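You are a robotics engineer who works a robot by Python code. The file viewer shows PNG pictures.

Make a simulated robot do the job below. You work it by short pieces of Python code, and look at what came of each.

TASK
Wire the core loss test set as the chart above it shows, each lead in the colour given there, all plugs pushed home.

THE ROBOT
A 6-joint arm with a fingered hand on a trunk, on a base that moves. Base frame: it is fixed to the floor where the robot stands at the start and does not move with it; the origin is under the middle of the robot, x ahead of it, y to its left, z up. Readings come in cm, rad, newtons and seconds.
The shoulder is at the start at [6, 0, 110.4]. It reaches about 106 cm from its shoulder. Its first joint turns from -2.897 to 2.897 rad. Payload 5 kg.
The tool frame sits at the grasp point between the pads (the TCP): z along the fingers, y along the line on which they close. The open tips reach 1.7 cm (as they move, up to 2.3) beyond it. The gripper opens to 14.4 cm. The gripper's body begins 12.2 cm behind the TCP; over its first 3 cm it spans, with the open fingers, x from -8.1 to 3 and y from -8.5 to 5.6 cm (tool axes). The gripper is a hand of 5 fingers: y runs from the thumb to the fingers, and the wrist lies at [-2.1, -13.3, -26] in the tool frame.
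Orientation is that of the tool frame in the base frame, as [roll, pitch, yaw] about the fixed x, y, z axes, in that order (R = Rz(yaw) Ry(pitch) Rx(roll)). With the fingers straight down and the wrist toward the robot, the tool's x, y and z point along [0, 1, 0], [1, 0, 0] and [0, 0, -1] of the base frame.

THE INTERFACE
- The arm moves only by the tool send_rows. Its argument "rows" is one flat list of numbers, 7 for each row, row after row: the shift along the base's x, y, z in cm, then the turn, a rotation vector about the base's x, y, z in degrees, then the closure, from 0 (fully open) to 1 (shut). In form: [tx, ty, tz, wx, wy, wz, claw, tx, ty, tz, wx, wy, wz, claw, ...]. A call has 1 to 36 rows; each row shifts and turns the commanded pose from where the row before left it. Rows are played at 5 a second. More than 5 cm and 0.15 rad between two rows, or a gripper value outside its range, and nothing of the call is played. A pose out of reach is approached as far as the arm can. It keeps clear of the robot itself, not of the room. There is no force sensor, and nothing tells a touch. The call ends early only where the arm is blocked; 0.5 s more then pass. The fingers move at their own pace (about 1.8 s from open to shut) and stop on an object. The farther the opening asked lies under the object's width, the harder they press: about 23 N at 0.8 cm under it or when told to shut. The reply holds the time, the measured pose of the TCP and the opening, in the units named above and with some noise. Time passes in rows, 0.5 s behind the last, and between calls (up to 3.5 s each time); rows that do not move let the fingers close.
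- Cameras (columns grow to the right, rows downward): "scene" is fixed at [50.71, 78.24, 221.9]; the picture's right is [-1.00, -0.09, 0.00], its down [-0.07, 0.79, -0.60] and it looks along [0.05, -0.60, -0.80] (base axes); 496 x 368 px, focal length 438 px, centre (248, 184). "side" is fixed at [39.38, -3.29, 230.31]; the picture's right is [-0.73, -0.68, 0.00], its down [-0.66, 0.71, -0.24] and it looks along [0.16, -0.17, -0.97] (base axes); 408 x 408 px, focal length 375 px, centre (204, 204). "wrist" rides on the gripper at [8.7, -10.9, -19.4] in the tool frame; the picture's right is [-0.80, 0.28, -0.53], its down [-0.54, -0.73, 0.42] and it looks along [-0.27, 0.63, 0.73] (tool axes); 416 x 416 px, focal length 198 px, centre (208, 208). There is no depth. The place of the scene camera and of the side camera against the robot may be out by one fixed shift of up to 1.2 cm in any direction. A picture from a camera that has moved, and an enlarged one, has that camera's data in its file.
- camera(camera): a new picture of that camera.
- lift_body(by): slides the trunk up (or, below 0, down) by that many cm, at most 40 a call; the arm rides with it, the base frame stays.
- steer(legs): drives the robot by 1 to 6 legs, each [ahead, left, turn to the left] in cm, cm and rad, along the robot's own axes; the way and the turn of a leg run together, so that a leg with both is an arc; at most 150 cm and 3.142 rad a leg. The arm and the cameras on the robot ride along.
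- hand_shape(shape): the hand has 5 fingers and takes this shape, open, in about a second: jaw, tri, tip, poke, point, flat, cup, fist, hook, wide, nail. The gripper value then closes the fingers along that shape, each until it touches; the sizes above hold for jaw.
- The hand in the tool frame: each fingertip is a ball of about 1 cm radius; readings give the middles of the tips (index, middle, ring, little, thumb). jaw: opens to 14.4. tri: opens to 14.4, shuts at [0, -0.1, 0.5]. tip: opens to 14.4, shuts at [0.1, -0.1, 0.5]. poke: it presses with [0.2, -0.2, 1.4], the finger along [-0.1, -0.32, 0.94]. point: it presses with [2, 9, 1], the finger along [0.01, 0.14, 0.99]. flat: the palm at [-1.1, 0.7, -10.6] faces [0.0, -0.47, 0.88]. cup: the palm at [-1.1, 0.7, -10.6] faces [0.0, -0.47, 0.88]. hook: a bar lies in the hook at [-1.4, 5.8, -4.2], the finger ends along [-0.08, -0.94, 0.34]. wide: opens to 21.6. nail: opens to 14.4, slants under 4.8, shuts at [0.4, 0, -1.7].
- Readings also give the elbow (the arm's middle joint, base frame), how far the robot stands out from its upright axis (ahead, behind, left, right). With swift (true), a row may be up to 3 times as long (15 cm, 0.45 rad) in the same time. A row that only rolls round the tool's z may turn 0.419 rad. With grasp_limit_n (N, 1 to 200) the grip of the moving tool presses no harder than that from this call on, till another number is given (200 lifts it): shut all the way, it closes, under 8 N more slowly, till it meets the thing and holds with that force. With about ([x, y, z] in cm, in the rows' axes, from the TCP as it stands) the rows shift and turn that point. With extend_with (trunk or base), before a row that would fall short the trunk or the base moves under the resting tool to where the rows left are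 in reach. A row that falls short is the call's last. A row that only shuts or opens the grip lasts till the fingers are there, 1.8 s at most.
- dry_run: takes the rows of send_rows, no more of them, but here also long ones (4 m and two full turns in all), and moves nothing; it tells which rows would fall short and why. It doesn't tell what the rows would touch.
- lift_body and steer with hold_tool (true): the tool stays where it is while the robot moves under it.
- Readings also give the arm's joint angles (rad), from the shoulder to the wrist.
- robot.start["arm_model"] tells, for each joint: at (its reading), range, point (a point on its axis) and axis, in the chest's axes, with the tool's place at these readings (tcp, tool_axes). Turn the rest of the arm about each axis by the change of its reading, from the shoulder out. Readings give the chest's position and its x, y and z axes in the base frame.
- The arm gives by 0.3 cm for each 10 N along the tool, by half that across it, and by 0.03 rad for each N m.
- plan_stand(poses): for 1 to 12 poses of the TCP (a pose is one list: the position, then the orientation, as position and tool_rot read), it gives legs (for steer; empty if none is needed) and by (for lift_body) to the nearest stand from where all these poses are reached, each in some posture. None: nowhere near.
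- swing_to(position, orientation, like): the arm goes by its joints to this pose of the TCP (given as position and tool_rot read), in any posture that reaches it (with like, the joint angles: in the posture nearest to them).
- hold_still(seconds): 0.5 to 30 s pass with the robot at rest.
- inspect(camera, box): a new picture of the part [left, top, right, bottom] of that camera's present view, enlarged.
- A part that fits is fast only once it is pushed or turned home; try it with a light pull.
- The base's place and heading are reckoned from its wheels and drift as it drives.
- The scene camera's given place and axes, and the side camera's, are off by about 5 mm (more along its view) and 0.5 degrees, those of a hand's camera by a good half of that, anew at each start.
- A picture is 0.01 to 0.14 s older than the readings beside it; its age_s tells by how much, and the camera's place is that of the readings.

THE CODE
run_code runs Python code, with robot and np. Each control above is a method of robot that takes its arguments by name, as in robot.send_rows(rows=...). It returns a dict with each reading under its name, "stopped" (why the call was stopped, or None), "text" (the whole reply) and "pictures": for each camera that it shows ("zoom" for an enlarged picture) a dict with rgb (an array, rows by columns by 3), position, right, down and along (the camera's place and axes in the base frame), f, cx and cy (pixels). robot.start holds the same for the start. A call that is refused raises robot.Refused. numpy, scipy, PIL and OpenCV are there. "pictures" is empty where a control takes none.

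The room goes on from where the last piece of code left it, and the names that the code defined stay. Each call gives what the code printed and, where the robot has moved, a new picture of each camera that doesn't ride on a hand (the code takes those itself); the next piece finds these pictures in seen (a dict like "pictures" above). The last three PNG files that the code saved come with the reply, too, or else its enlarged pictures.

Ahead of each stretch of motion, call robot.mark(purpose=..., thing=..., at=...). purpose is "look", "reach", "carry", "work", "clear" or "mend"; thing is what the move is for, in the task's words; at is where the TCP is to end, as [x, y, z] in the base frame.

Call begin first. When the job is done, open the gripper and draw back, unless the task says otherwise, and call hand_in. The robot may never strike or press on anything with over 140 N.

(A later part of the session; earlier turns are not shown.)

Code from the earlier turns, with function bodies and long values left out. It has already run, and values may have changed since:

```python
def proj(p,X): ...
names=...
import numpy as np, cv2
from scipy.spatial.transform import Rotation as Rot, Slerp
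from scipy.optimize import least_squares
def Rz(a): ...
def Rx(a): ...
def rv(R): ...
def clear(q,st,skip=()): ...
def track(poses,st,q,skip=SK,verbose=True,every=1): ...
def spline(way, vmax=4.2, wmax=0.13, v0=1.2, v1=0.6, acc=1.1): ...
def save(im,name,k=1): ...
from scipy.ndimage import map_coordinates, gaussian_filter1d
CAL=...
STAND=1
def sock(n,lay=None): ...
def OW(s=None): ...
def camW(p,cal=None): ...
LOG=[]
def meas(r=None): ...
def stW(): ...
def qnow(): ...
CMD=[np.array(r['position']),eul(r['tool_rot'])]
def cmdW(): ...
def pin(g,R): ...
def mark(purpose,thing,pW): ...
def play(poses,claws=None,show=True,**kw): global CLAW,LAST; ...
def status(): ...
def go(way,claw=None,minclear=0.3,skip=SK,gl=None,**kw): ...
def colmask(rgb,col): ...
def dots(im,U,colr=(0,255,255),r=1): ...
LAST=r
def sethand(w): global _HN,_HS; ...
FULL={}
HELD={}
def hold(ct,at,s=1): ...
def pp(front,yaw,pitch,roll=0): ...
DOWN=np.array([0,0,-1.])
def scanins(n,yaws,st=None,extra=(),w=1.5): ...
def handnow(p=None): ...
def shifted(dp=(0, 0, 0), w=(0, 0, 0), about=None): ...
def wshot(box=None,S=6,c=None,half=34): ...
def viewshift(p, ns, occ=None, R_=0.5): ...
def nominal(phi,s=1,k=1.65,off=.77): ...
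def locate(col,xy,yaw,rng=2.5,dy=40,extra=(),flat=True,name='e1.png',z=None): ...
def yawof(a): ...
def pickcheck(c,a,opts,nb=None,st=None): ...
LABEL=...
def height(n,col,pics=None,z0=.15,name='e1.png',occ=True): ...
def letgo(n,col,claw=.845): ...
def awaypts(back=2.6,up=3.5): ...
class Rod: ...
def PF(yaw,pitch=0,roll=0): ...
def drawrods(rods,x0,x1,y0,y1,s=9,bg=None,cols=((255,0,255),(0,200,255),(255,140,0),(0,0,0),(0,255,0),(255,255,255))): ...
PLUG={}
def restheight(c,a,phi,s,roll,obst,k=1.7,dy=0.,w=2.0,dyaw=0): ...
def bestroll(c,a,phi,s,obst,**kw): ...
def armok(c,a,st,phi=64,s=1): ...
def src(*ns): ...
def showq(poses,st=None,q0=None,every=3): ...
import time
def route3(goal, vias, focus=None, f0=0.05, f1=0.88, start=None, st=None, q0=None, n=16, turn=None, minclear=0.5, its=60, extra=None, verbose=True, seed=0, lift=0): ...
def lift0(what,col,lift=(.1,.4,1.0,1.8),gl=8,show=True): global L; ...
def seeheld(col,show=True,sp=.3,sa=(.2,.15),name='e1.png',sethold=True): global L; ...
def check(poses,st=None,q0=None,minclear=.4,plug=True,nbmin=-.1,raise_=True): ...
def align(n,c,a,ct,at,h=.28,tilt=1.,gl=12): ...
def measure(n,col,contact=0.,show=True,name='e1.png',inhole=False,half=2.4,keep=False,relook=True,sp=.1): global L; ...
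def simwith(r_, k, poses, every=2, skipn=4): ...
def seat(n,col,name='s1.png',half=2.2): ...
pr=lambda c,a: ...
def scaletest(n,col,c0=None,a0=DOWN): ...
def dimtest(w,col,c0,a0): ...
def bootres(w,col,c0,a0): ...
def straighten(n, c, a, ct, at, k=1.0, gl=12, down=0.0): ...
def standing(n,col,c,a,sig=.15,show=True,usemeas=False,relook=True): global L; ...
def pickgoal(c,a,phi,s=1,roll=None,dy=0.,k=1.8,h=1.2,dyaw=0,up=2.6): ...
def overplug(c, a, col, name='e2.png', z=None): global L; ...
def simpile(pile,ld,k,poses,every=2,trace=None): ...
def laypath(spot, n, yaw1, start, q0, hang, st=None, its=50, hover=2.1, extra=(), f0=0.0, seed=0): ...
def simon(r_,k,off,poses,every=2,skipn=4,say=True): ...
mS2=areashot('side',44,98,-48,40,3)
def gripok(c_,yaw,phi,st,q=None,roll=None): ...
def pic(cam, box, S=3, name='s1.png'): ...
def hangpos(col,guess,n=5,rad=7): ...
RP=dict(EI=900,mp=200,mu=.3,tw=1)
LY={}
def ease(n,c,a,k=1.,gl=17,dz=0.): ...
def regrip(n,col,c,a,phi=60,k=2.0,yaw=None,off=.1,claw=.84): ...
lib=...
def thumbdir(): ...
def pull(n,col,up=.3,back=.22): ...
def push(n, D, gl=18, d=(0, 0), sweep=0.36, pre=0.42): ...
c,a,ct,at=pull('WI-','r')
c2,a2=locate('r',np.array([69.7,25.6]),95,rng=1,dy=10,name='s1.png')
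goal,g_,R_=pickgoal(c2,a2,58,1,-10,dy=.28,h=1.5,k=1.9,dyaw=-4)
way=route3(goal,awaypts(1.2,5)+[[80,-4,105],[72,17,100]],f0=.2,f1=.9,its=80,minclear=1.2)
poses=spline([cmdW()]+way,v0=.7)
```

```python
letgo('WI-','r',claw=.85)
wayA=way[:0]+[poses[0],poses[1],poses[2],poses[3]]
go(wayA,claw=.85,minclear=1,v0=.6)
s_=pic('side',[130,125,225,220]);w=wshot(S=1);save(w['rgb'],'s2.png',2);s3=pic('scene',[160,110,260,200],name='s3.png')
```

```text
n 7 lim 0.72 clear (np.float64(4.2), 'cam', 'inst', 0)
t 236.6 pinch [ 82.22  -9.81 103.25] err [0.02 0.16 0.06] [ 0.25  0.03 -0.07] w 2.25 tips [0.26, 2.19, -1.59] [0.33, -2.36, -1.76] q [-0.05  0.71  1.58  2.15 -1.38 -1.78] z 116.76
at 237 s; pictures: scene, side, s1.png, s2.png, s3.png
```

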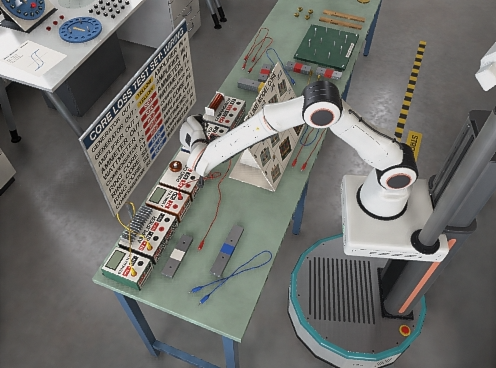

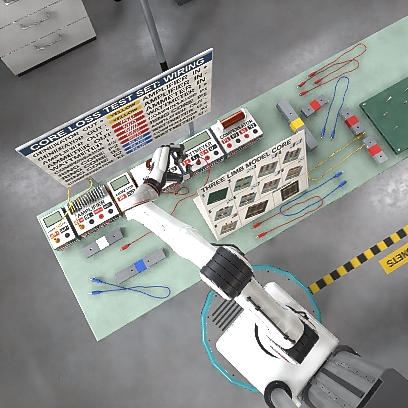

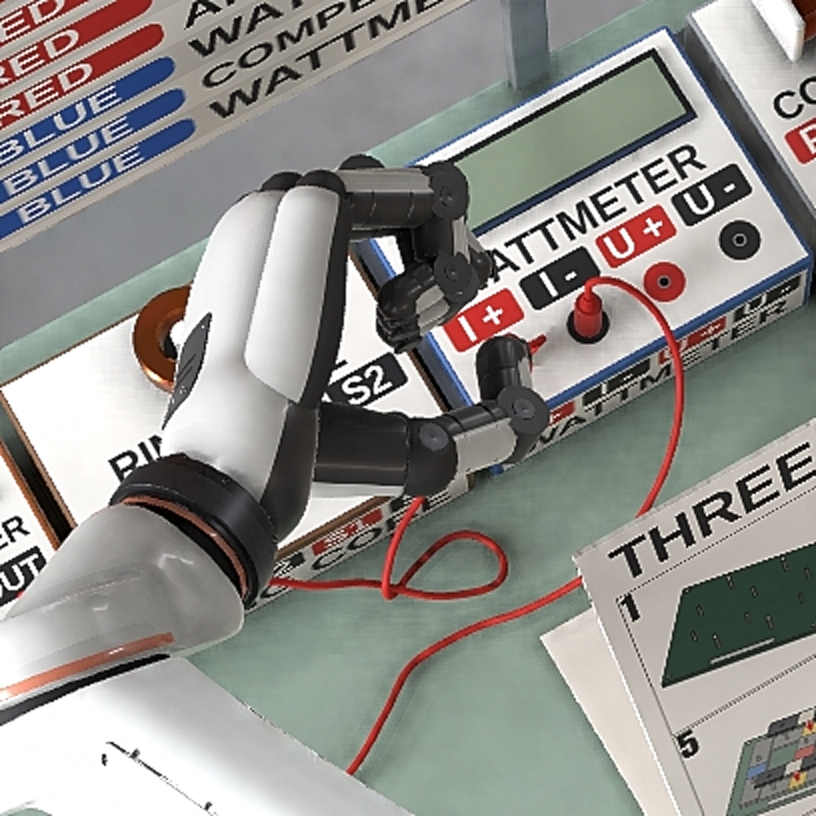

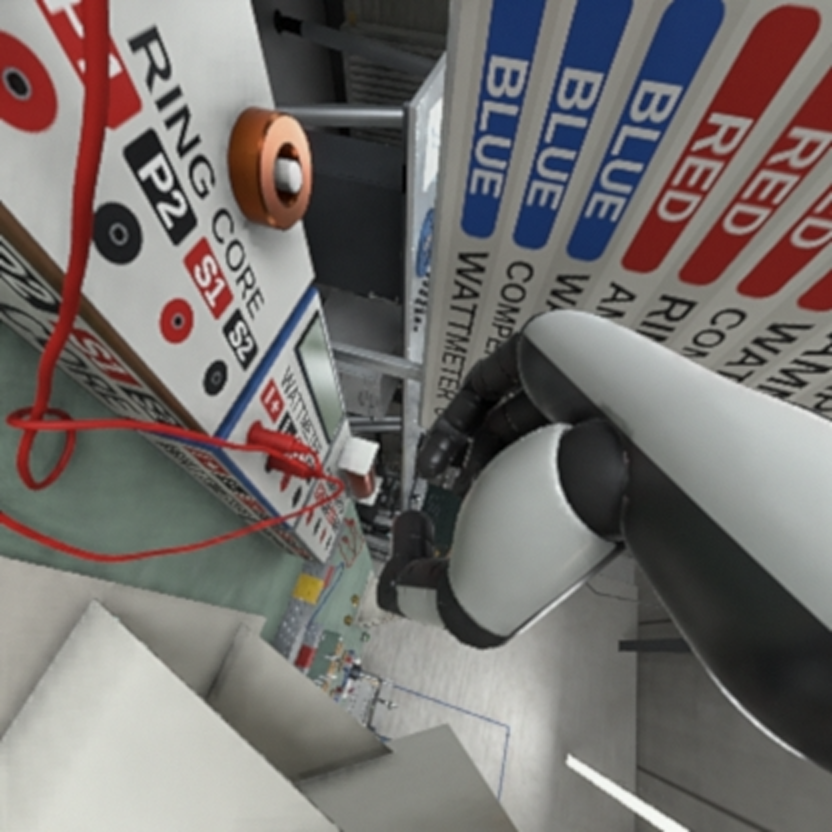

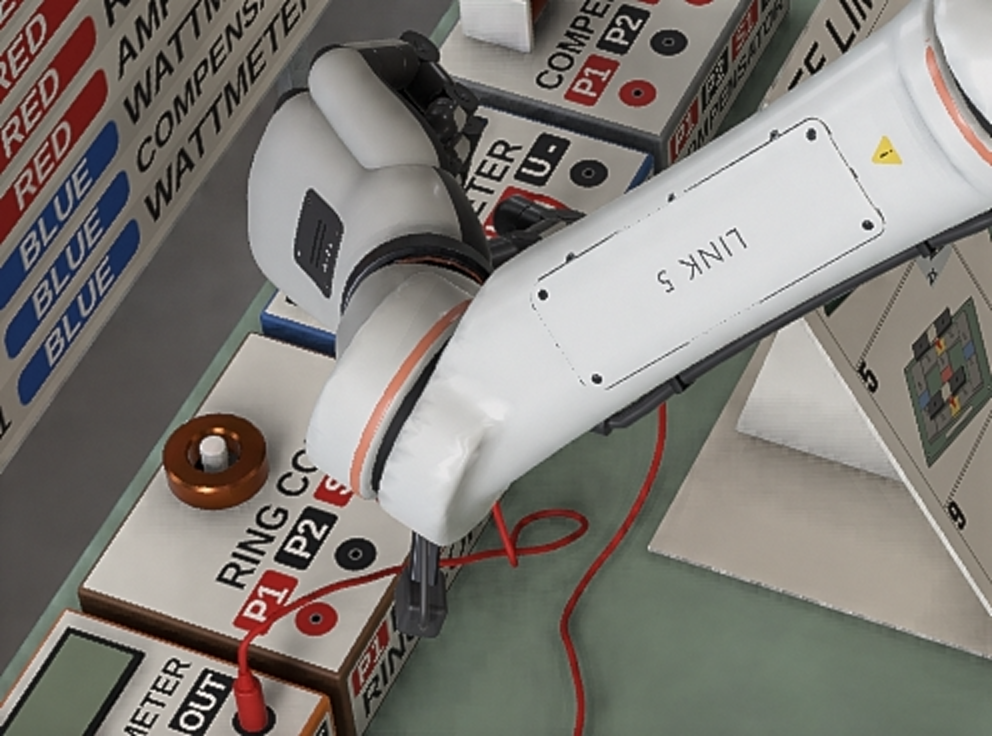

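```python
mark('reach','second plug of the red lead',pin(g_,R_)[0]);go([poses[j] for j in range(6,len(poses)-1,2)]+[poses[-1]],claw=.865,minclear=1.2)
_=height('WI-','r');_=height('WI+','r')
c1,a1=overplug(c2,a2,'r');print(c1)
```

```text
n 20 lim 0.22 clear (np.float64(1.8), 'thumb', 'bl', 19)
t 241.2 pinch [69.5  24.93 90.17] err [ 0.09  0.1  -0.03] [0.05 0.03 0.22] w 1.93 tips [0.43, 2.09, -1.59] [0.28, -2.1, -1.78] q [-0.15  0.59  2.2   0.07 -0.73  0.92] z 116.84
WI- gap -0.03 sd 0.03 lean [-0.88 -0.75] n [54, 41]
WI+ gap -0.03 sd 0.05 lean [-0.02 -0.4 ] n [16, 22]
plug c [69.57 26.76 86.7 ] yaw 93.7 pitch 0.3 n [43, 70, 69] inl 180 tip sd [0.01 0.01 0.03] ang sd [0.28 0.43]
dw [-0.01  0.34 -0.07]
[69.58 26.42 86.74]
at 241 s; pictures: scene, side, e1.png, e2.png
```

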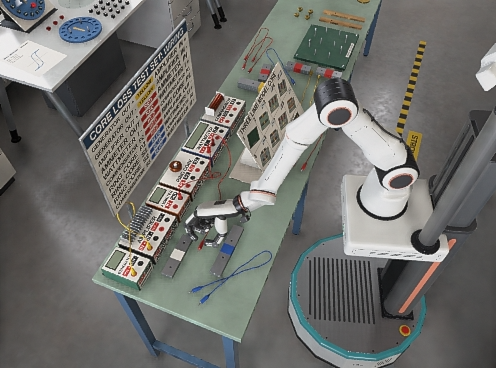

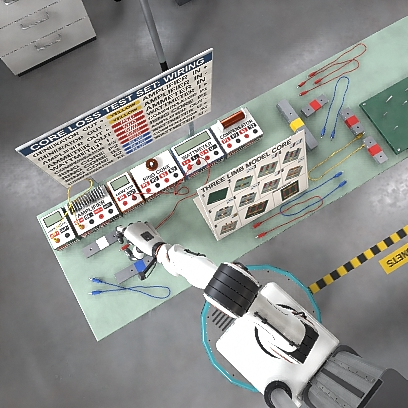

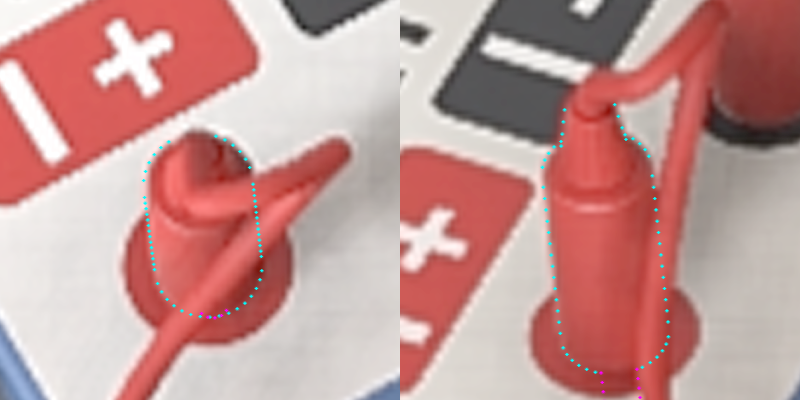

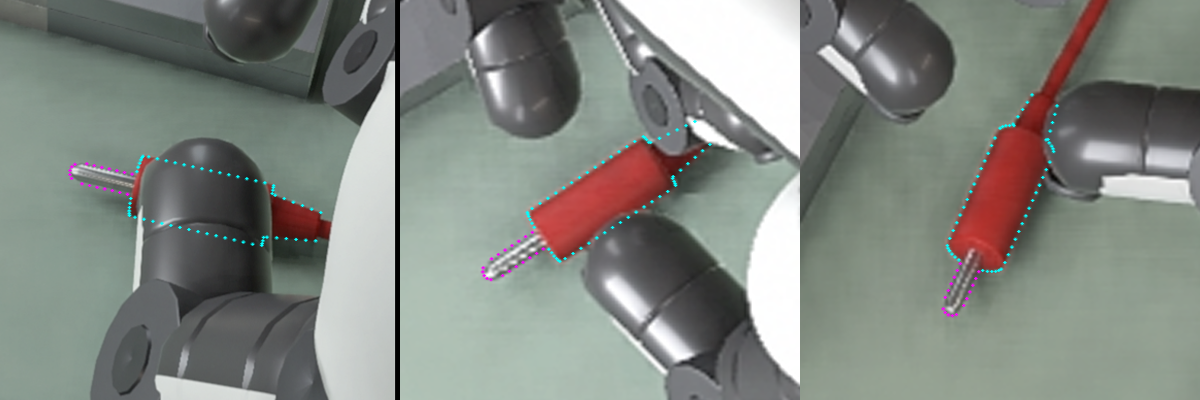

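```python
lib='''
def grab(c,a,col,what,phi=62,s=1,roll=None,dy=0.,k=1.8,h=1.2,gl=6,dyaw=0,claw=None,sink=0.):
    _,g,R=pickgoal(c,a,phi,s,roll,dy,k,h,dyaw);P=pin(g,R)
    sethand(2.2);poses=spline([cmdW(),(P[0]+[0,0,1.0],R),P],vmax=1.4,v0=.8,v1=.35);i=track(poses,stW(),qnow(),verbose=False);print('clear',i['clear'],'lim',i['lim'])
    mark('reach',what,P[0]);play(poses,claw,show=False)
    if sink:play([(P[0]-[0,0,sink*u],R) for u in (0,.5,1,1,1,1)],1.0,grasp_limit_n=gl,show=False)
    play([cmdW()],1.0,grasp_limit_n=gl);w0=LAST['gripper_width']
    t,Rt=cmdW();hold(Rt.T@(c-t),Rt.T@a,s);return w0
'''
open('lib39.py','w').write(lib);exec(lib)
w0=grab(c1,a1,'r','second plug of the red lead',58,1,-10,dy=.25,h=1.42,k=1.85,dyaw=-3,sink=.12)
print('width',w0)
if w0>.2: c,a=lift0('second plug of the red lead','r')
```

```text
clear (np.float64(-0.1), 'index', 'wh', 2) lim 0.37
t 244.8 pinch [69.5  24.56 87.49] err [0.06 0.   0.05] [-0.    0.02 -0.3 ] w 0.49 tips [0.5, 1.25, -1.63] [0.3, -1.47, -1.78] q [-0.14  0.66  2.18  0.07 -0.79  0.94] z 116.84
width 0.49
t 246.0 pinch [69.29 24.6  89.07] err [-0.16  0.04 -0.17] [-0.02  0.17  0.13] w 0.41 tips [0.45, 1.19, -1.52] [0.3, -1.47, -1.78] q [-0.14  0.61  2.19  0.04 -0.75  0.94] z 116.84
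plug c [69.31 26.84 88.32] yaw 92.0 pitch -0.4 n [52, 57, 56] inl 157 tip sd [0.02 0.01 0.04] ang sd [0.41 0.65]
in hand: front [ 1.64 -0.16  0.07] phi 58.6 side -1.2 grip at -2.00 offset [-0.43 -0.07  0.71]
at 246 s; pictures: scene, side, e1.png
```

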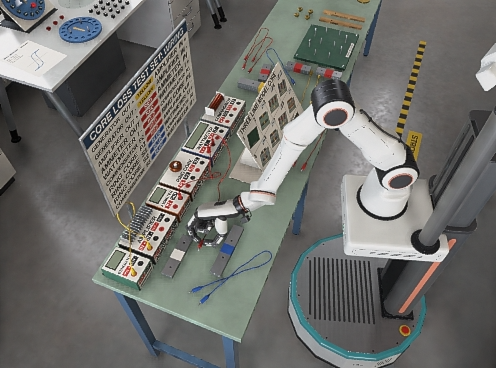

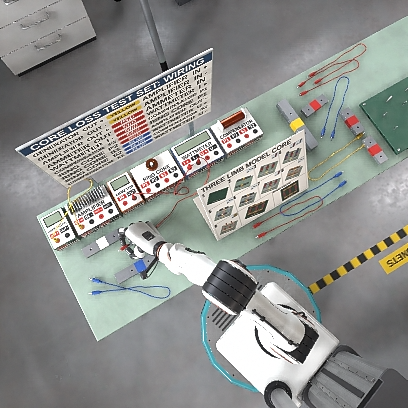

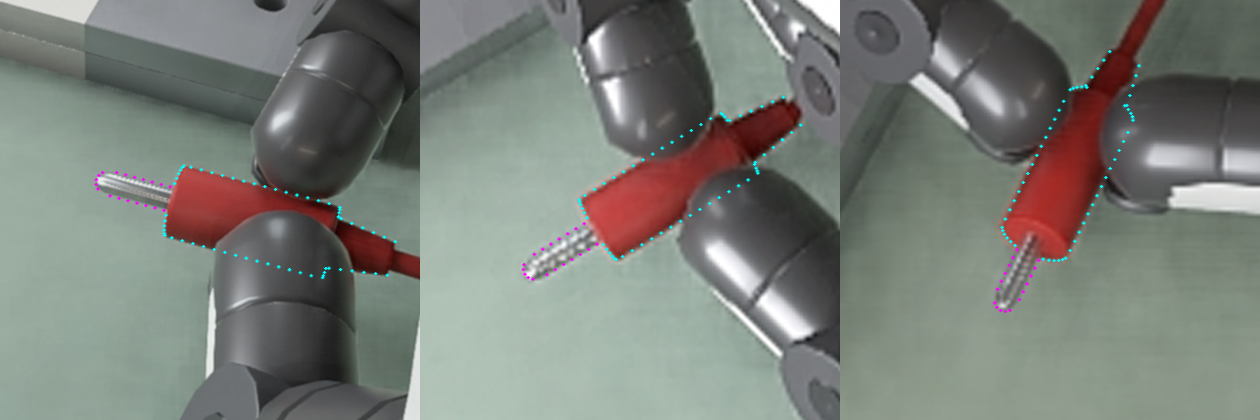

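```python
H0=dict(HELD);hd=stW()[2];print(stW())
nominal(66,1,1.9)
for st in ((12,-60,hd,116.8),(12,-66,hd,116.8),(12,-72,hd,116.8),(15,-66,hd,116.8)):
    print(st);scanins('CP1',[235,250],st=st,w=1.);scanins('CS2',[240],st=st,w=1.)
    for k,s_,roll in (('B3b',1,-6),('B2b',-1,6),('R5a',1,-2)):print('   ',k,armok(*PLUG[k],st,58,s_))
HELD.update(H0)
```

```text
(np.float64(10.618071789596042), np.float64(-9.611918142990254), np.float64(0.29675175252363617), np.float64(116.83999999999999))
(12, -60, np.float64(0.29675175252363617), 116.8)
235 lim 1.05 man 10 clear 1.6 fore-card arm 1.6 nb 11.8 index
250 lim 0.86 man 7 clear 0.9 thumb-coil arm 1.6 nb 12.7 index
240 lim 0.96 man 8 clear 3.2 index-card arm 10.4 nb 23.9 index
    B3b lim 1.01 man 11 clear 0.7 curl-redB
    B2b lim -0.32 man 7 clear 6.1 palm-table
    R5a lim 0.64 man 7 clear 1.9 thumb-redC
(12, -66, np.float64(0.29675175252363617), 116.8)
235 lim 1.04 man 10 clear 1.8 thumb-coil arm 2.5 nb 11.8 index
250 lim 0.84 man 6 clear 0.9 thumb-coil arm 2.7 nb 12.7 index
240 lim 0.99 man 9 clear 3.2 index-card arm 10.4 nb 23.9 index
    B3b lim 0.88 man 11 clear 0.7 curl-redB
    B2b lim -0.24 man 8 clear 6.1 palm-table
    R5a lim 0.73 man 7 clear 1.9 thumb-redC
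(12, -72, np.float64(0.29675175252363617), 116.8)
235 lim 1.01 man 9 clear 1.8 thumb-coil arm 3.4 nb 11.8 index
250 lim 0.79 man 6 clear 0.9 thumb-coil arm 3.8 nb 12.7 index
240 lim 0.99 man 9 clear 3.2 index-card arm 10.4 nb 23.9 index
    B3b lim 0.79 man 11 clear 0.7 curl-redB
    B2b lim -0.13 man 9 clear 6.1 palm-table
    R5a lim 0.79 man 7 clear 1.9 thumb-redC
(15, -66, np.float64(0.29675175252363617), 116.8)
235 lim 1.10 man 10 clear 1.8 thumb-coil arm 2.9 nb 11.8 index
250 lim 0.94 man 8 clear 0.9 thumb-coil arm 3.5 nb 12.7 index
240 lim 1.07 man 10 clear 3.2 index-card arm 10.4 nb 23.9 index
    B3b lim 0.79 man 12 clear 0.7 curl-redB
    B2b lim -0.30 man 7 clear 6.1 palm-table
    R5a lim 0.84 man 8 clear 1.9 thumb-redC
at 246 s; pictures: none, as the robot has not moved
```

```python
t0=time.time();sethand(.9);st0=stW();dB=np.array([1.9,-55.4,0]);stR=(st0[0]+dB[0],st0[1]+dB[1],st0[2],st0[3])
park=pp([79,12.5,119],232,80)
way1=route3(park,[[69.5,25.5,93],[73,19,107]],focus=HELD['ct'],f0=.12,f1=.97,its=70,minclear=2,turn=1);P1=spline([cmdW()]+way1,vmax=3.2);i1=check(P1,raise_=False);qP=i1['q']
cl=min(clear(qP,(st0[0]+dB[0]*u,st0[1]+dB[1]*u,st0[2],st0[3]))for u in np.linspace(0,1,15));print('drive',cl)
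PD=[(park[0]+dB*u,park[1]) for u in np.linspace(0,1,21)[1:]]
gl_=pp(sock('CP1')+[0,0,2.2],238,90)
way2=route3(gl_,[[84.5,-38,108],[85,-31,99]],focus=HELD['ct'],start=PD[-1],st=stR,q0=qP,f0=0,f1=.7,its=20,minclear=1.2);P2=spline([PD[-1]]+way2,vmax=3.);check(P2,st=stR,q0=qP,raise_=False)
r0=LY[(70,17)][1].copy();r0.posts=[sock(n)+[0,0,.3] for n in FULL if n!='WI-'];r0.setfix(1,sock('WI-'),r0.frame(1))
c_,a_=r0.plug(0);offA=PF(yawof(a_)).T@r0.frame(0);p_,R_=cmdW();r0.move(0,[(p_+R_@HELD['ct'],R_@HELD['F']@Rx(np.radians(10))@offA)],ds=.8)
offA=(R_@HELD['F']).T@r0.frame(0)
r1=simon(r0,0,offA,P1);r2=simon(r1,0,offA,PD[:10]);r3=simon(r2,0,offA,PD[10:]);r4=simon(r3,0,offA,P2)
for r_ in (r1,r2,r3,r4):X=r_.nodes()[0];print('span %.1f'%np.linalg.norm(X[1]-X[-2]),'low',X[X[:,2].argmin()])
save(drawrods([r0,r1,r2,r3,r4],56,100,-56,34,11,bg=mS2),'s1.png');print(time.time()-t0)
```

```text
turn 141 [ -1. -23.  -5.   7.  -6.   2.  10.  -1.   4.] cost 34.0 n 25 lim 0.33 man 7.3 jump 0.16 clear (np.float64(2.9), 'thumb', 'bl', 0) q [ 0.32  0.55  1.26 -1.52 -1.91  0.84]
n 24 lim 0.33 man 7.3 jump 0.16 clear 2.9 thumb-bl@0 seated 9.2 plug 3.4
drive (np.float64(10.23591305758384), 'index', 'card')
turn 6 [0. 0. 0. 0. 0. 0. 0. 0. 0.] cost 17.2 n 11 lim 0.97 man 8.4 jump 0.1 clear (np.float64(1.7), 'thumb', 'coil', 10) q [ 0.15  0.99  1.25 -1.45 -1.6   0.22]
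n 12 lim 0.97 man 8.4 jump 0.08 clear 1.6 thumb-coil@10 seated 12.2 plug 0.8
plug [ 83.3 -15.2  92.1] yaw 78 pitch 88 apex [ 81.3   3.2 107. ] | 21:thumb 0.3, 23:thumb -0.3
plug [ 83.3 -15.2  92.1] yaw 78 pitch 88 apex [ 77.5  -1.2 110.4] | 1:thumb 0.8
plug [ 83.3 -15.2  92.1] yaw 78 pitch 88 apex [ 83.  -35.9 104.9] | 
plug [ 83.3 -15.2  92.1] yaw 78 pitch 88 apex [ 88.7 -33.8  93.8] | 
span 39.2 low [ 83.33 -15.22  92.11]
span 26.9 low [ 83.33 -15.23  92.1 ]
span 38.0 low [ 83.33 -15.23  92.1 ]
span 14.1 low [ 83.33 -15.23  92.1 ]
12.82835578918457
at 246 s; pictures: s1.png
```

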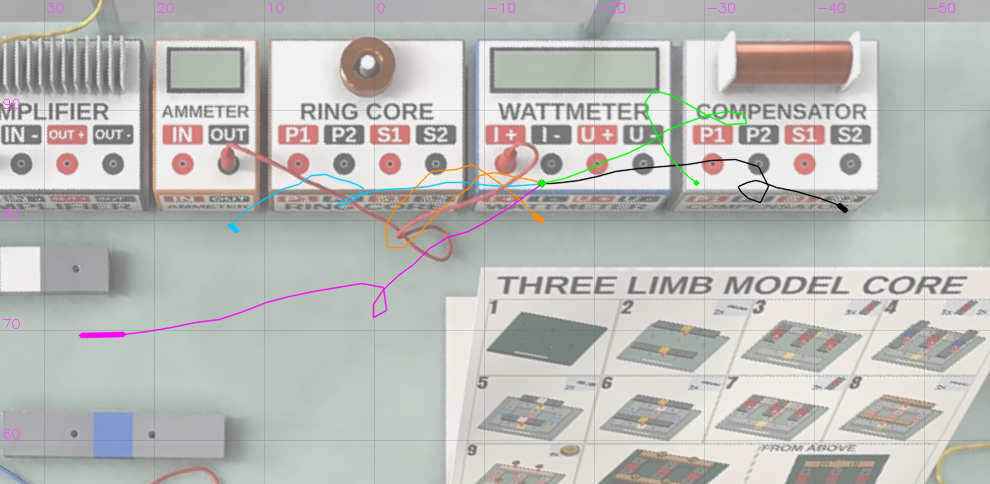

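```python
mark('carry','red lead to COMPENSATOR P1',P1[-1][0]);play(P1,1.0,grasp_limit_n=10)
c,a=seeheld('r')
s_=pic('scene',[130,90,270,230],name='s1.png');w=wshot(S=1);save(w['rgb'],'s2.png',2)
src('viewshift','find_sock','sockedges')
```

```text
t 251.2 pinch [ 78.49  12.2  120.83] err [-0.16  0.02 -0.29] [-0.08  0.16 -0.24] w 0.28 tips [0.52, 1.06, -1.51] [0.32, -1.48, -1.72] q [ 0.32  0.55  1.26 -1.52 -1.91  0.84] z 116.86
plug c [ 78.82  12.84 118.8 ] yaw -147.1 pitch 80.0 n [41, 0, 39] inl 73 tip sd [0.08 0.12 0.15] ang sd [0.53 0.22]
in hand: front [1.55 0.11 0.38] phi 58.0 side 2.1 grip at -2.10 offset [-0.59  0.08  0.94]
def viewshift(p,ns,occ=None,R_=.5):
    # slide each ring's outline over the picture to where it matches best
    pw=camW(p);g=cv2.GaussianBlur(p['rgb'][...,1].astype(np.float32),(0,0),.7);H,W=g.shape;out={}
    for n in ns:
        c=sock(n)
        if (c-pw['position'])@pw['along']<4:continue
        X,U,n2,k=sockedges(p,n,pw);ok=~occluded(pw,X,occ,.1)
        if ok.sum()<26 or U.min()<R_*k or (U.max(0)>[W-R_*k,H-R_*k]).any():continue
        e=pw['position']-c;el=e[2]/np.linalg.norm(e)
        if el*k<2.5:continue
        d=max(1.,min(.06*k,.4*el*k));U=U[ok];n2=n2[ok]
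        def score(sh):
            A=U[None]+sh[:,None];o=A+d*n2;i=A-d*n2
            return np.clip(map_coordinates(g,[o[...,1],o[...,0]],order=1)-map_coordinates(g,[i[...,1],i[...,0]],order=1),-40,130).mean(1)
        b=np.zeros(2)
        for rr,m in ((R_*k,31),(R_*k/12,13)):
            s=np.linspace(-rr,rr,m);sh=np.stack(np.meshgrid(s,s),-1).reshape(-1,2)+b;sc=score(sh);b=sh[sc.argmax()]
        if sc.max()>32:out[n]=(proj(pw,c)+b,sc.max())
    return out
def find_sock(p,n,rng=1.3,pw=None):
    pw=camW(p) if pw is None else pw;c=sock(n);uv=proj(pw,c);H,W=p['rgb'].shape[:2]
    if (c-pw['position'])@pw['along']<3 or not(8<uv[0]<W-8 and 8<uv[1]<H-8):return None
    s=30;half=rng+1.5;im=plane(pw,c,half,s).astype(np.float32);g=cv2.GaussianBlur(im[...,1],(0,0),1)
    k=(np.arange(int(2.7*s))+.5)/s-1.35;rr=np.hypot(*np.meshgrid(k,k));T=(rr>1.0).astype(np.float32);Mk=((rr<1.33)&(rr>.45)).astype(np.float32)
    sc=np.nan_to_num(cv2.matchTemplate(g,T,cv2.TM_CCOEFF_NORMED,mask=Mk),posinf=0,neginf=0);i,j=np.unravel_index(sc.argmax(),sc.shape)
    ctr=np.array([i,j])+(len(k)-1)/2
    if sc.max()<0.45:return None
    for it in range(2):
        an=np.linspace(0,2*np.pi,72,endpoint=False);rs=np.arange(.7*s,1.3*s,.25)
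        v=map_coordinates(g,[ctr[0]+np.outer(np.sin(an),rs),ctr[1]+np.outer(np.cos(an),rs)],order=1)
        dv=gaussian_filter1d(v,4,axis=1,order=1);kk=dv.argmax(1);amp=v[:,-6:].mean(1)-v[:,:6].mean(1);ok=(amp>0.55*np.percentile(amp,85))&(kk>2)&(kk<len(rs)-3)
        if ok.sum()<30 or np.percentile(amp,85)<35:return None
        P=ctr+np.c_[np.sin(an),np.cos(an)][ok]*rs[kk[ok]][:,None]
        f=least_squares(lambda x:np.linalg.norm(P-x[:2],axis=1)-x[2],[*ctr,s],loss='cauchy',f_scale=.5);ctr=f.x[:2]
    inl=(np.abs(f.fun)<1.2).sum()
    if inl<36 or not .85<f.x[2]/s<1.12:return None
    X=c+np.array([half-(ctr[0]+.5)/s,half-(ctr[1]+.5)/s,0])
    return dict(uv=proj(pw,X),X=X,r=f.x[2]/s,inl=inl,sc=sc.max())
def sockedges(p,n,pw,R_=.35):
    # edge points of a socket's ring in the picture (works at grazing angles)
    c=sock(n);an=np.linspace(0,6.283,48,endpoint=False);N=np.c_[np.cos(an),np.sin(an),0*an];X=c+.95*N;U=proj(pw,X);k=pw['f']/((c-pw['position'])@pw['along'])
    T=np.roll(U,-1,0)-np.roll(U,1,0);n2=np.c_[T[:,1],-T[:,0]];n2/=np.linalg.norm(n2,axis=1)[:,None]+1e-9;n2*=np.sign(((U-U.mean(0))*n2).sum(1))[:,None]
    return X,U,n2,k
at 251 s; pictures: scene, side, e1.png, s1.png, s2.png
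```

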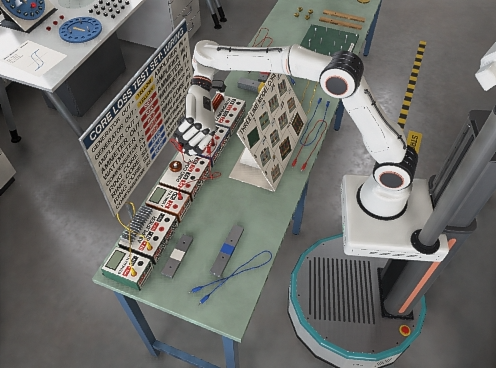

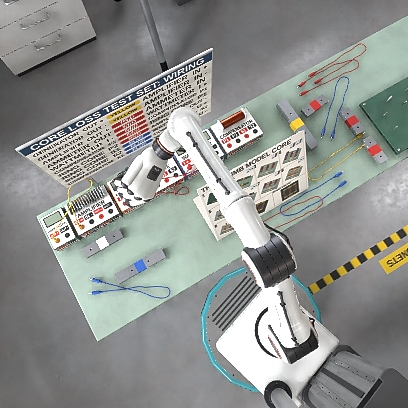

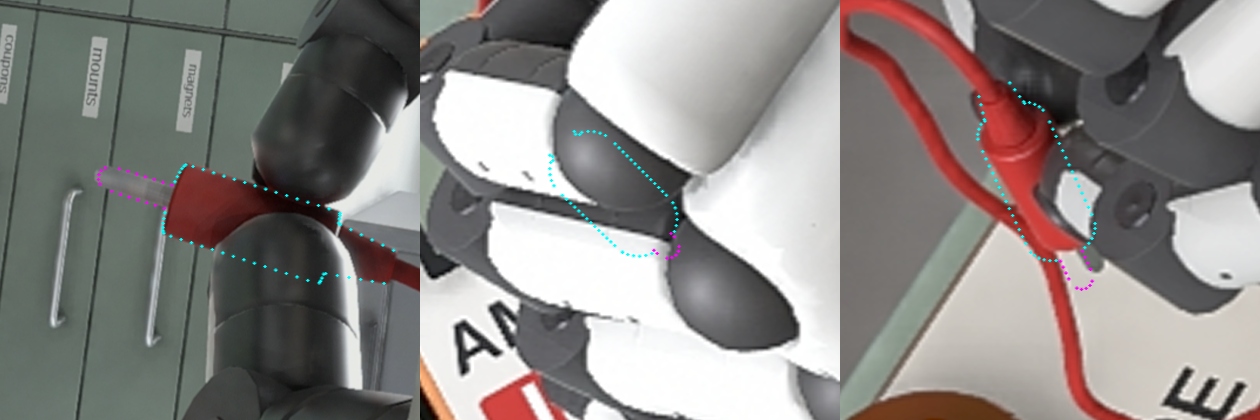

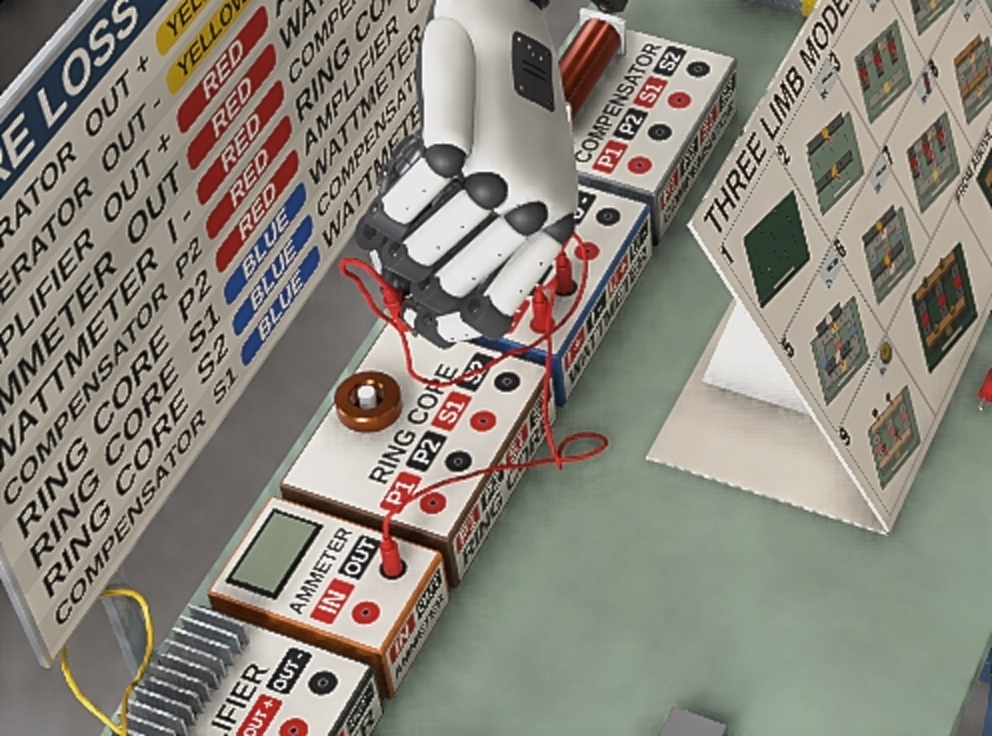

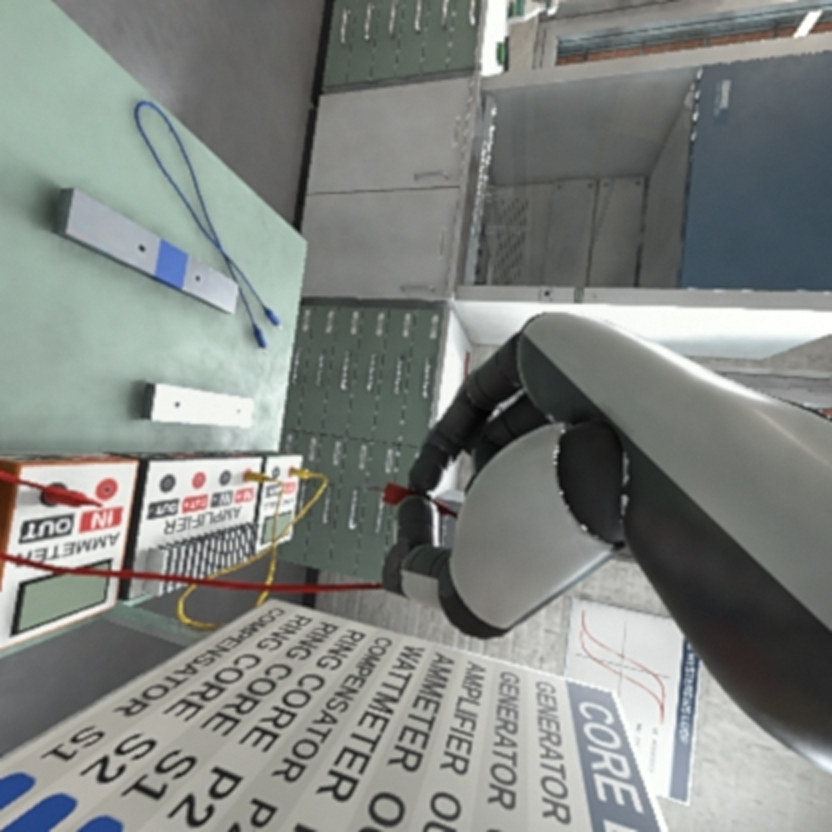

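```python
lib='''
def basepose(r):
    x,y,h=r['robot x, y, heading'];return Rz(h),np.array([x,y,0.])
def drive(dX,dY,turn=0.,purpose='carry',thing='lead'):
    global LAST,STAND
    A,t=OW();R0,t0=basepose(LAST);d=R0.T@A.T@np.array([dX,dY,0.]);mark(purpose,thing,cmdW()[0]+[dX,dY,0])
    r=robot.steer(legs=[[float(d[0]),float(d[1]),float(turn)]]);LAST=r;LOG.append(r);R1,t1=basepose(r);M=R1@R0.T
    CMD[0]=M@(CMD[0]-t0)+t1;CMD[1]=M@CMD[1]
    k=max(CAL['stands'])+1;CAL['stands'][k]=CAL['stands'][STAND].copy();STAND=k
    print('stopped',r['stopped'],'base',np.round(stW(),2));status();return r
def relocal(rng=2.,S=3,maxd=70,show='s3.png',sig=(2,2,.02)):
    # the new stand's place from the sockets in the hand camera
    p=wshot(S=S);s0=CAL['stands'][STAND].copy();oc=handnow(p);A,t=OW();cb=A.T@(camW(p)['position']-t)
    for R_ in (rng,.5):
        pw=camW(p);ns=[n for n in names if n not in FULL and np.linalg.norm(sock(n)-pw['position'])<maxd];obs={n:v[0] for n,v in viewshift(p,ns,oc,R_).items()}
        if len(obs)<2:print('too few sockets',list(obs));return False
        X=np.array([sock(n) for n in obs]);U=np.array(list(obs.values()))
        def res(x):
            CAL['stands'][STAND]=x;A2,t2=OW();A0,t0=OW(s0);bp=basepose(LAST)[1]
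            return np.r_[((proj(camW(p),X)-U)/(.0015*p['f'])).ravel(),((A2@bp+t2)-(A0@bp+t0))[:2]/sig[:2],(x[2]-s0[2])/sig[2]]
        f=least_squares(res,CAL['stands'][STAND].copy(),loss='cauchy' if R_<1 else 'soft_l1',f_scale=2,x_scale=[.1,.1,.002]);res(f.x)
        print(list(obs),np.round(np.linalg.norm(f.fun[:-3].reshape(-1,2),axis=1),1),'stand',f.x-s0,np.round(stW(),3))
    p['obs']=obs
    if show:im=p['rgb'].copy();dots(im,proj(camW(p),np.array([sock(n) for n in names])),(0,255,0),2);save(im,show,.75)
    return True
'''
open('lib40.py','w').write(lib);exec(lib)
f_=np.radians(64);hold(np.array([1.72,-.17,-.05]),np.array([np.sin(f_),-.02,np.cos(f_)]),1)
r=drive(.6,-55.4,thing='red lead to COMPENSATOR P1')
relocal()
```

```text
stopped None base [ 11.49 -65.29   0.28 116.7 ]
t 254.2 pinch [ 79.69 -44.21 120.72] err [-0.23 -0.62 -0.4 ] [ 0.11  0.3  -0.33] w 0.31 tips [0.52, 1.06, -1.51] [0.32, -1.48, -1.72] q [ 0.32  0.55  1.27 -1.52 -1.91  0.83] z 116.7
['RS2', 'WU+', 'WU-', 'CP1', 'CP2', 'CS1', 'CS2'] [0.9 0.7 0.5 0.5 0.3 0.1 0.8] stand [-0.89 -0.6   0.  ] [ 10.63 -65.89   0.28 116.7 ]
['WU+', 'WU-', 'CP1', 'CP2', 'CS1', 'CS2'] [0.4 0.4 0.2 0.1 0.1 0.4] stand [-0.83 -0.46 -0.  ] [ 10.59 -65.76   0.28 116.7 ]
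at 256 s; pictures: scene, side, s3.png
```

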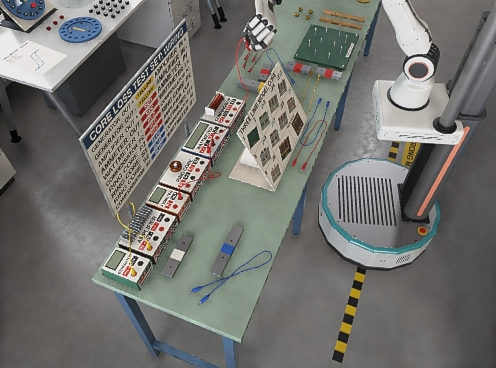

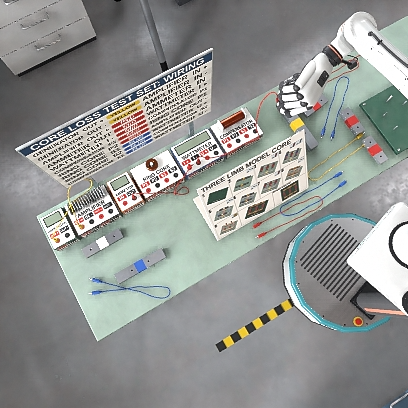

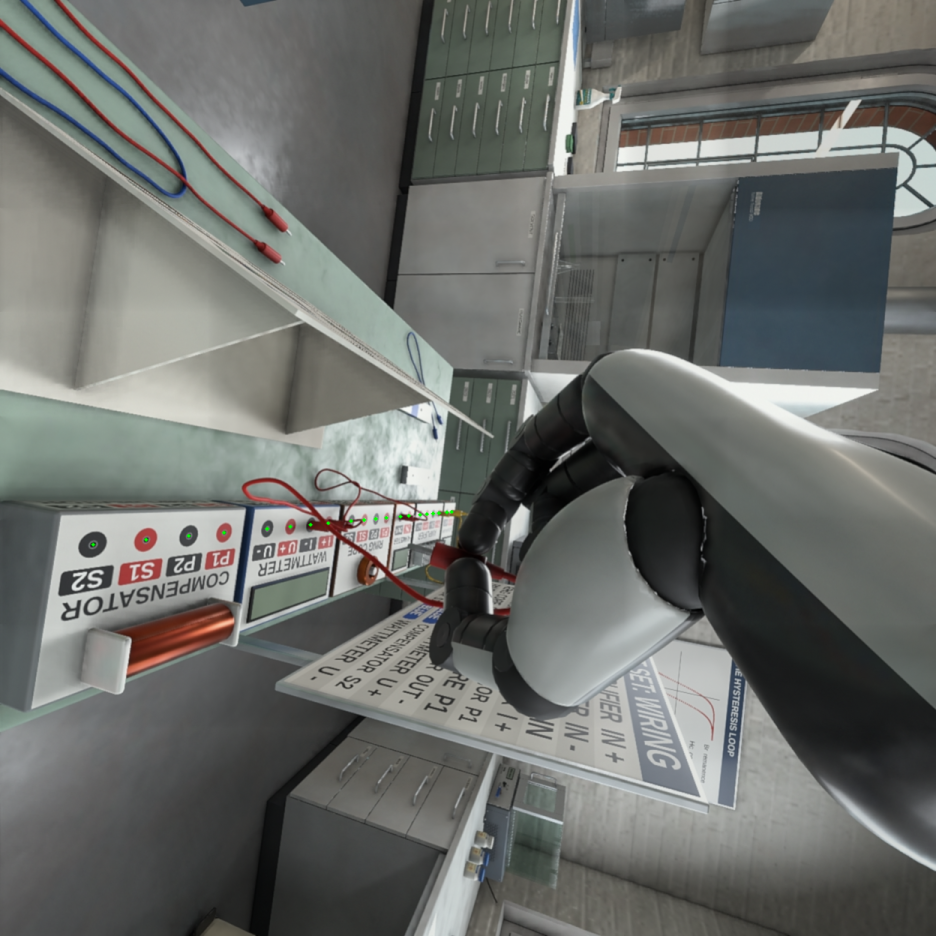

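```python
s1=pic('scene',[185,20,305,170],name='s1.png');s2=pic('side',[175,70,315,200],name='s2.png')
c,a=seeheld('r')
```

```text
plug c [ 79.41 -43.84 118.76] yaw -128.0 pitch 74.6 n [51, 18, 45] inl 110 tip sd [0.02 0.04 0.03] ang sd [0.49 0.2 ]
in hand: front [ 1.72 -0.09  0.06] phi 64.0 side -1.5 grip at -1.98 offset [-0.43  0.01  0.88]
at 256 s; pictures: s1.png, s2.png, e1.png
```

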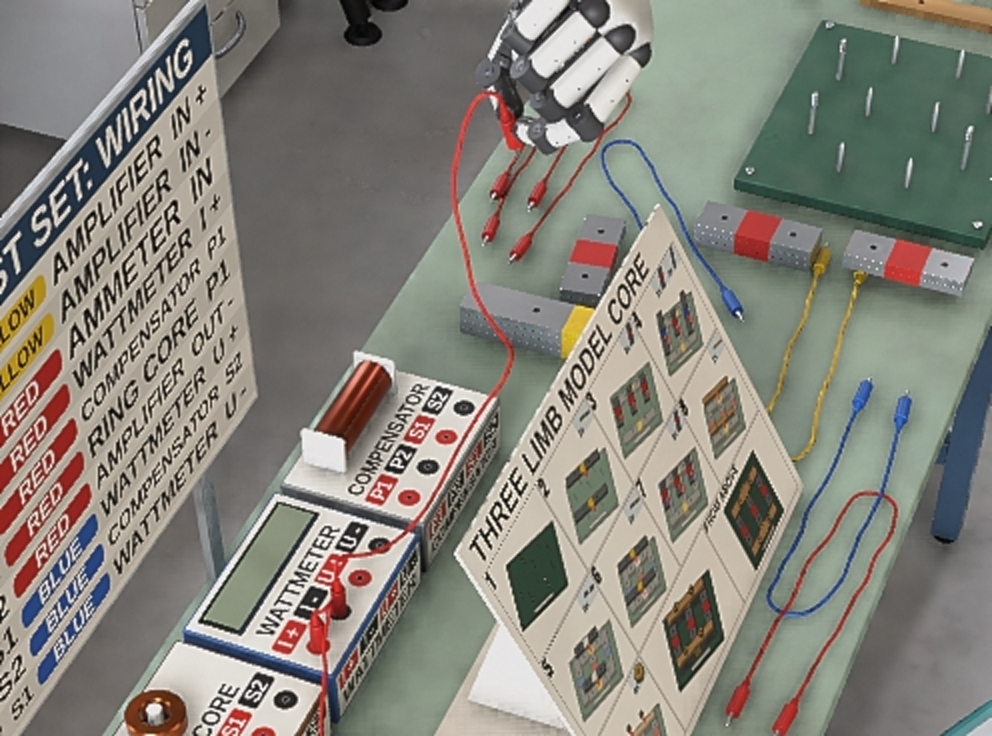

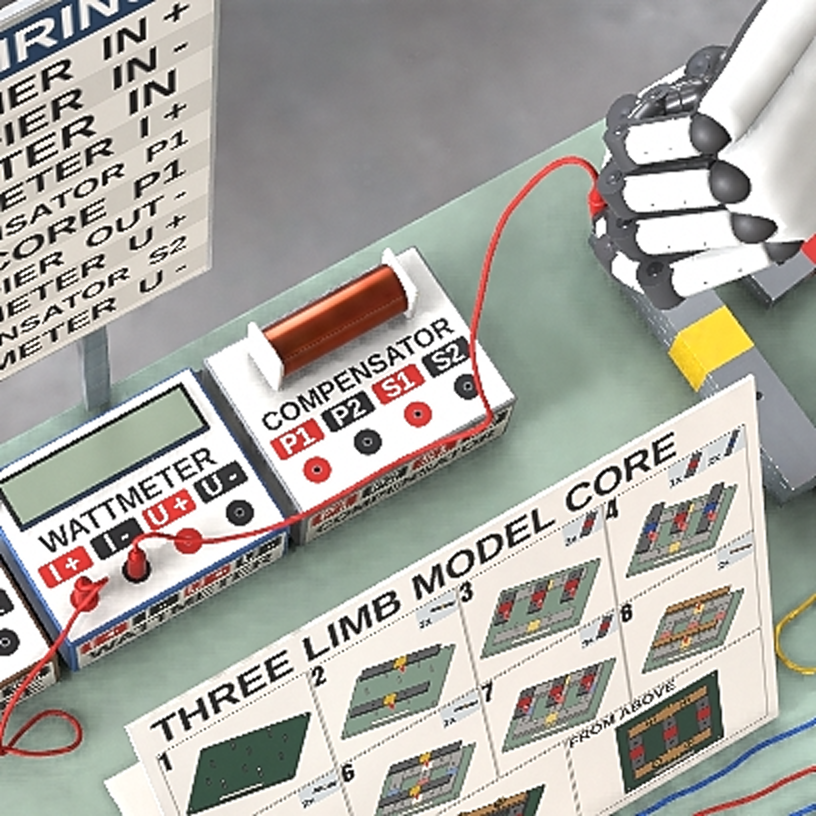

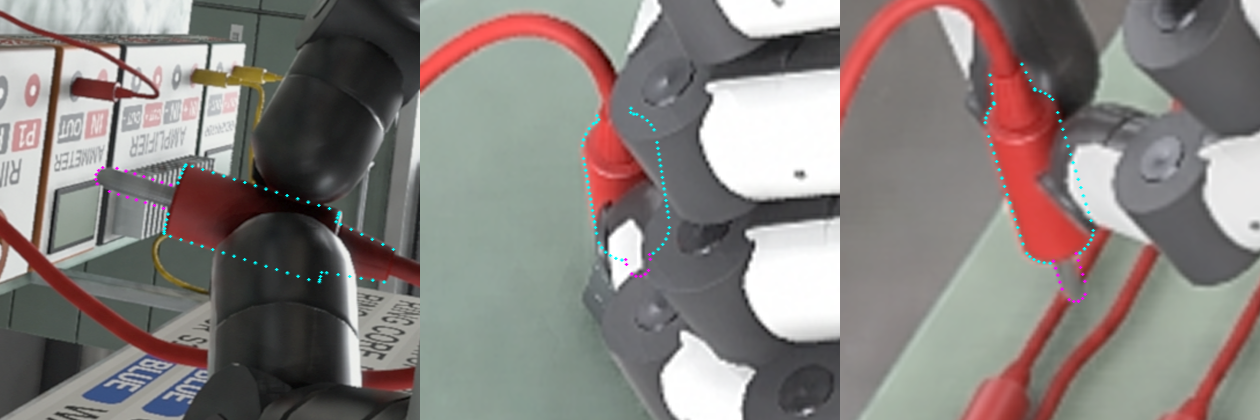

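```python
lib='''
def softrod(scale=.4,**kw):
    # lead whose U has been partly pulled out
    t=np.linspace(0,53.4,135);k=np.exp(-.5*((t-26.7)/3.)**2);an=np.cumsum(k)/k.sum()*np.pi*scale;X=np.cumsum(np.c_[np.cos(an),np.sin(an)],0)*(t[1]-t[0])+[50,0]
    aA=np.array([-1.,0,0]);aB=np.r_[np.cos(an[-1]),np.sin(an[-1]),0]
    r_=Rod(X,(None,aA),(None,aB),**dict(RP,**kw));r_.posts=[];return r_
def placerod(r_,c0,F0,c1,F1,via=None):
    # bring a free rod to two given end poses, in the air
    r_=r_.copy();up=np.array([0,0,25.]);r_.x0=c0+up;d=(c1-c0)[:2];X=r_.nodes()[0];e=(X[-1]-X[0])[:2];Rr=Rz(np.arctan2(d[1],d[0])-np.arctan2(e[1],e[0]));r_.Q=Rr@r_.Q
    s0=(r_.plug(0)[0],r_.frame(0));s1=(r_.plug(1)[0],r_.frame(1));n=45
    for u in np.linspace(0,1,n):
        for k,(ca,Fa),(cb,Fb) in ((0,s0,(c0,F0)),(1,s1,(c1,F1))):
            v=min(1,u*1.4);r_.setfix(k,ca+(cb+up*(1-u)-ca)*v,Rot.from_rotvec(rv(Fb@Fa.T)*v).as_matrix()@Fa)
        r_.step(5)
    for _ in range(12):r_.step()
    return r_
def rodscore(r_,col,pics):
    X=r_.nodes()[0][2:-2];s=0
    for p in pics:
        if 'dt'+col not in p:p['dt'+col]=cv2.distanceTransform((colmask(p['rgb'],col)<.2).astype(np.uint8),cv2.DIST_L2,3)
        pw=camW(p);U=proj(pw,X);k=pw['f']/np.linalg.norm(X-pw['position'],axis=1);s+=np.minimum(map_coordinates(p['dt'+col],[U[:,1],U[:,0]],order=1,mode='nearest')/k,4).mean()
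    return s/len(pics)
def showrods(rods,pics,name='s1.png',k=1.3):
    ims=[];cols=((255,0,255),(0,200,255),(255,140,0),(0,0,0),(0,255,0),(255,255,255))
    for p in pics:
        im=cv2.resize(p['rgb'],None,fx=k,fy=k)
        for r_,c in zip(rods,cols):cv2.polylines(im,[(proj(camW(p),r_.nodes()[0])*k).astype(np.int32)],False,c,1,cv2.LINE_AA)
        ims.append(im)
    h=max(i.shape[0] for i in ims);save(np.hstack([np.pad(i,((0,h-i.shape[0]),(0,0),(0,0))) for i in ims]),name)
'''
open('lib41.py','w').write(lib);exec(lib)
t0=time.time();p_,R_=cmdW();cN=p_+R_@HELD['ct'];FN=R_@HELD['F'];C=[]
for sc in (.3,.6):
    for y0 in (0,90,180,270):
        for ro in (0,120,240):
            r_=placerod(softrod(sc),sock('WI-'),PF(y0,90),cN,FN@Rx(np.radians(ro)));C.append((rodscore(r_,'r',[s1,s2]),sc,y0,ro,r_))
C.sort(key=lambda x:x[0]);print([(round(x[0],2),)+x[1:4] for x in C[:8]],time.time()-t0);showrods([x[4] for x in C[:3]],[s1,s2])
```

```text
[(np.float64(0.74), 0.6, 180, 0), (np.float64(1.31), 0.3, 180, 0), (np.float64(1.52), 0.3, 270, 120), (np.float64(1.54), 0.3, 0, 120), (np.float64(1.56), 0.6, 90, 240), (np.float64(1.61), 0.6, 270, 120), (np.float64(1.61), 0.6, 90, 0), (np.float64(1.74), 0.6, 270, 0)] 25.85579228401184
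at 256 s; pictures: s1.png
```

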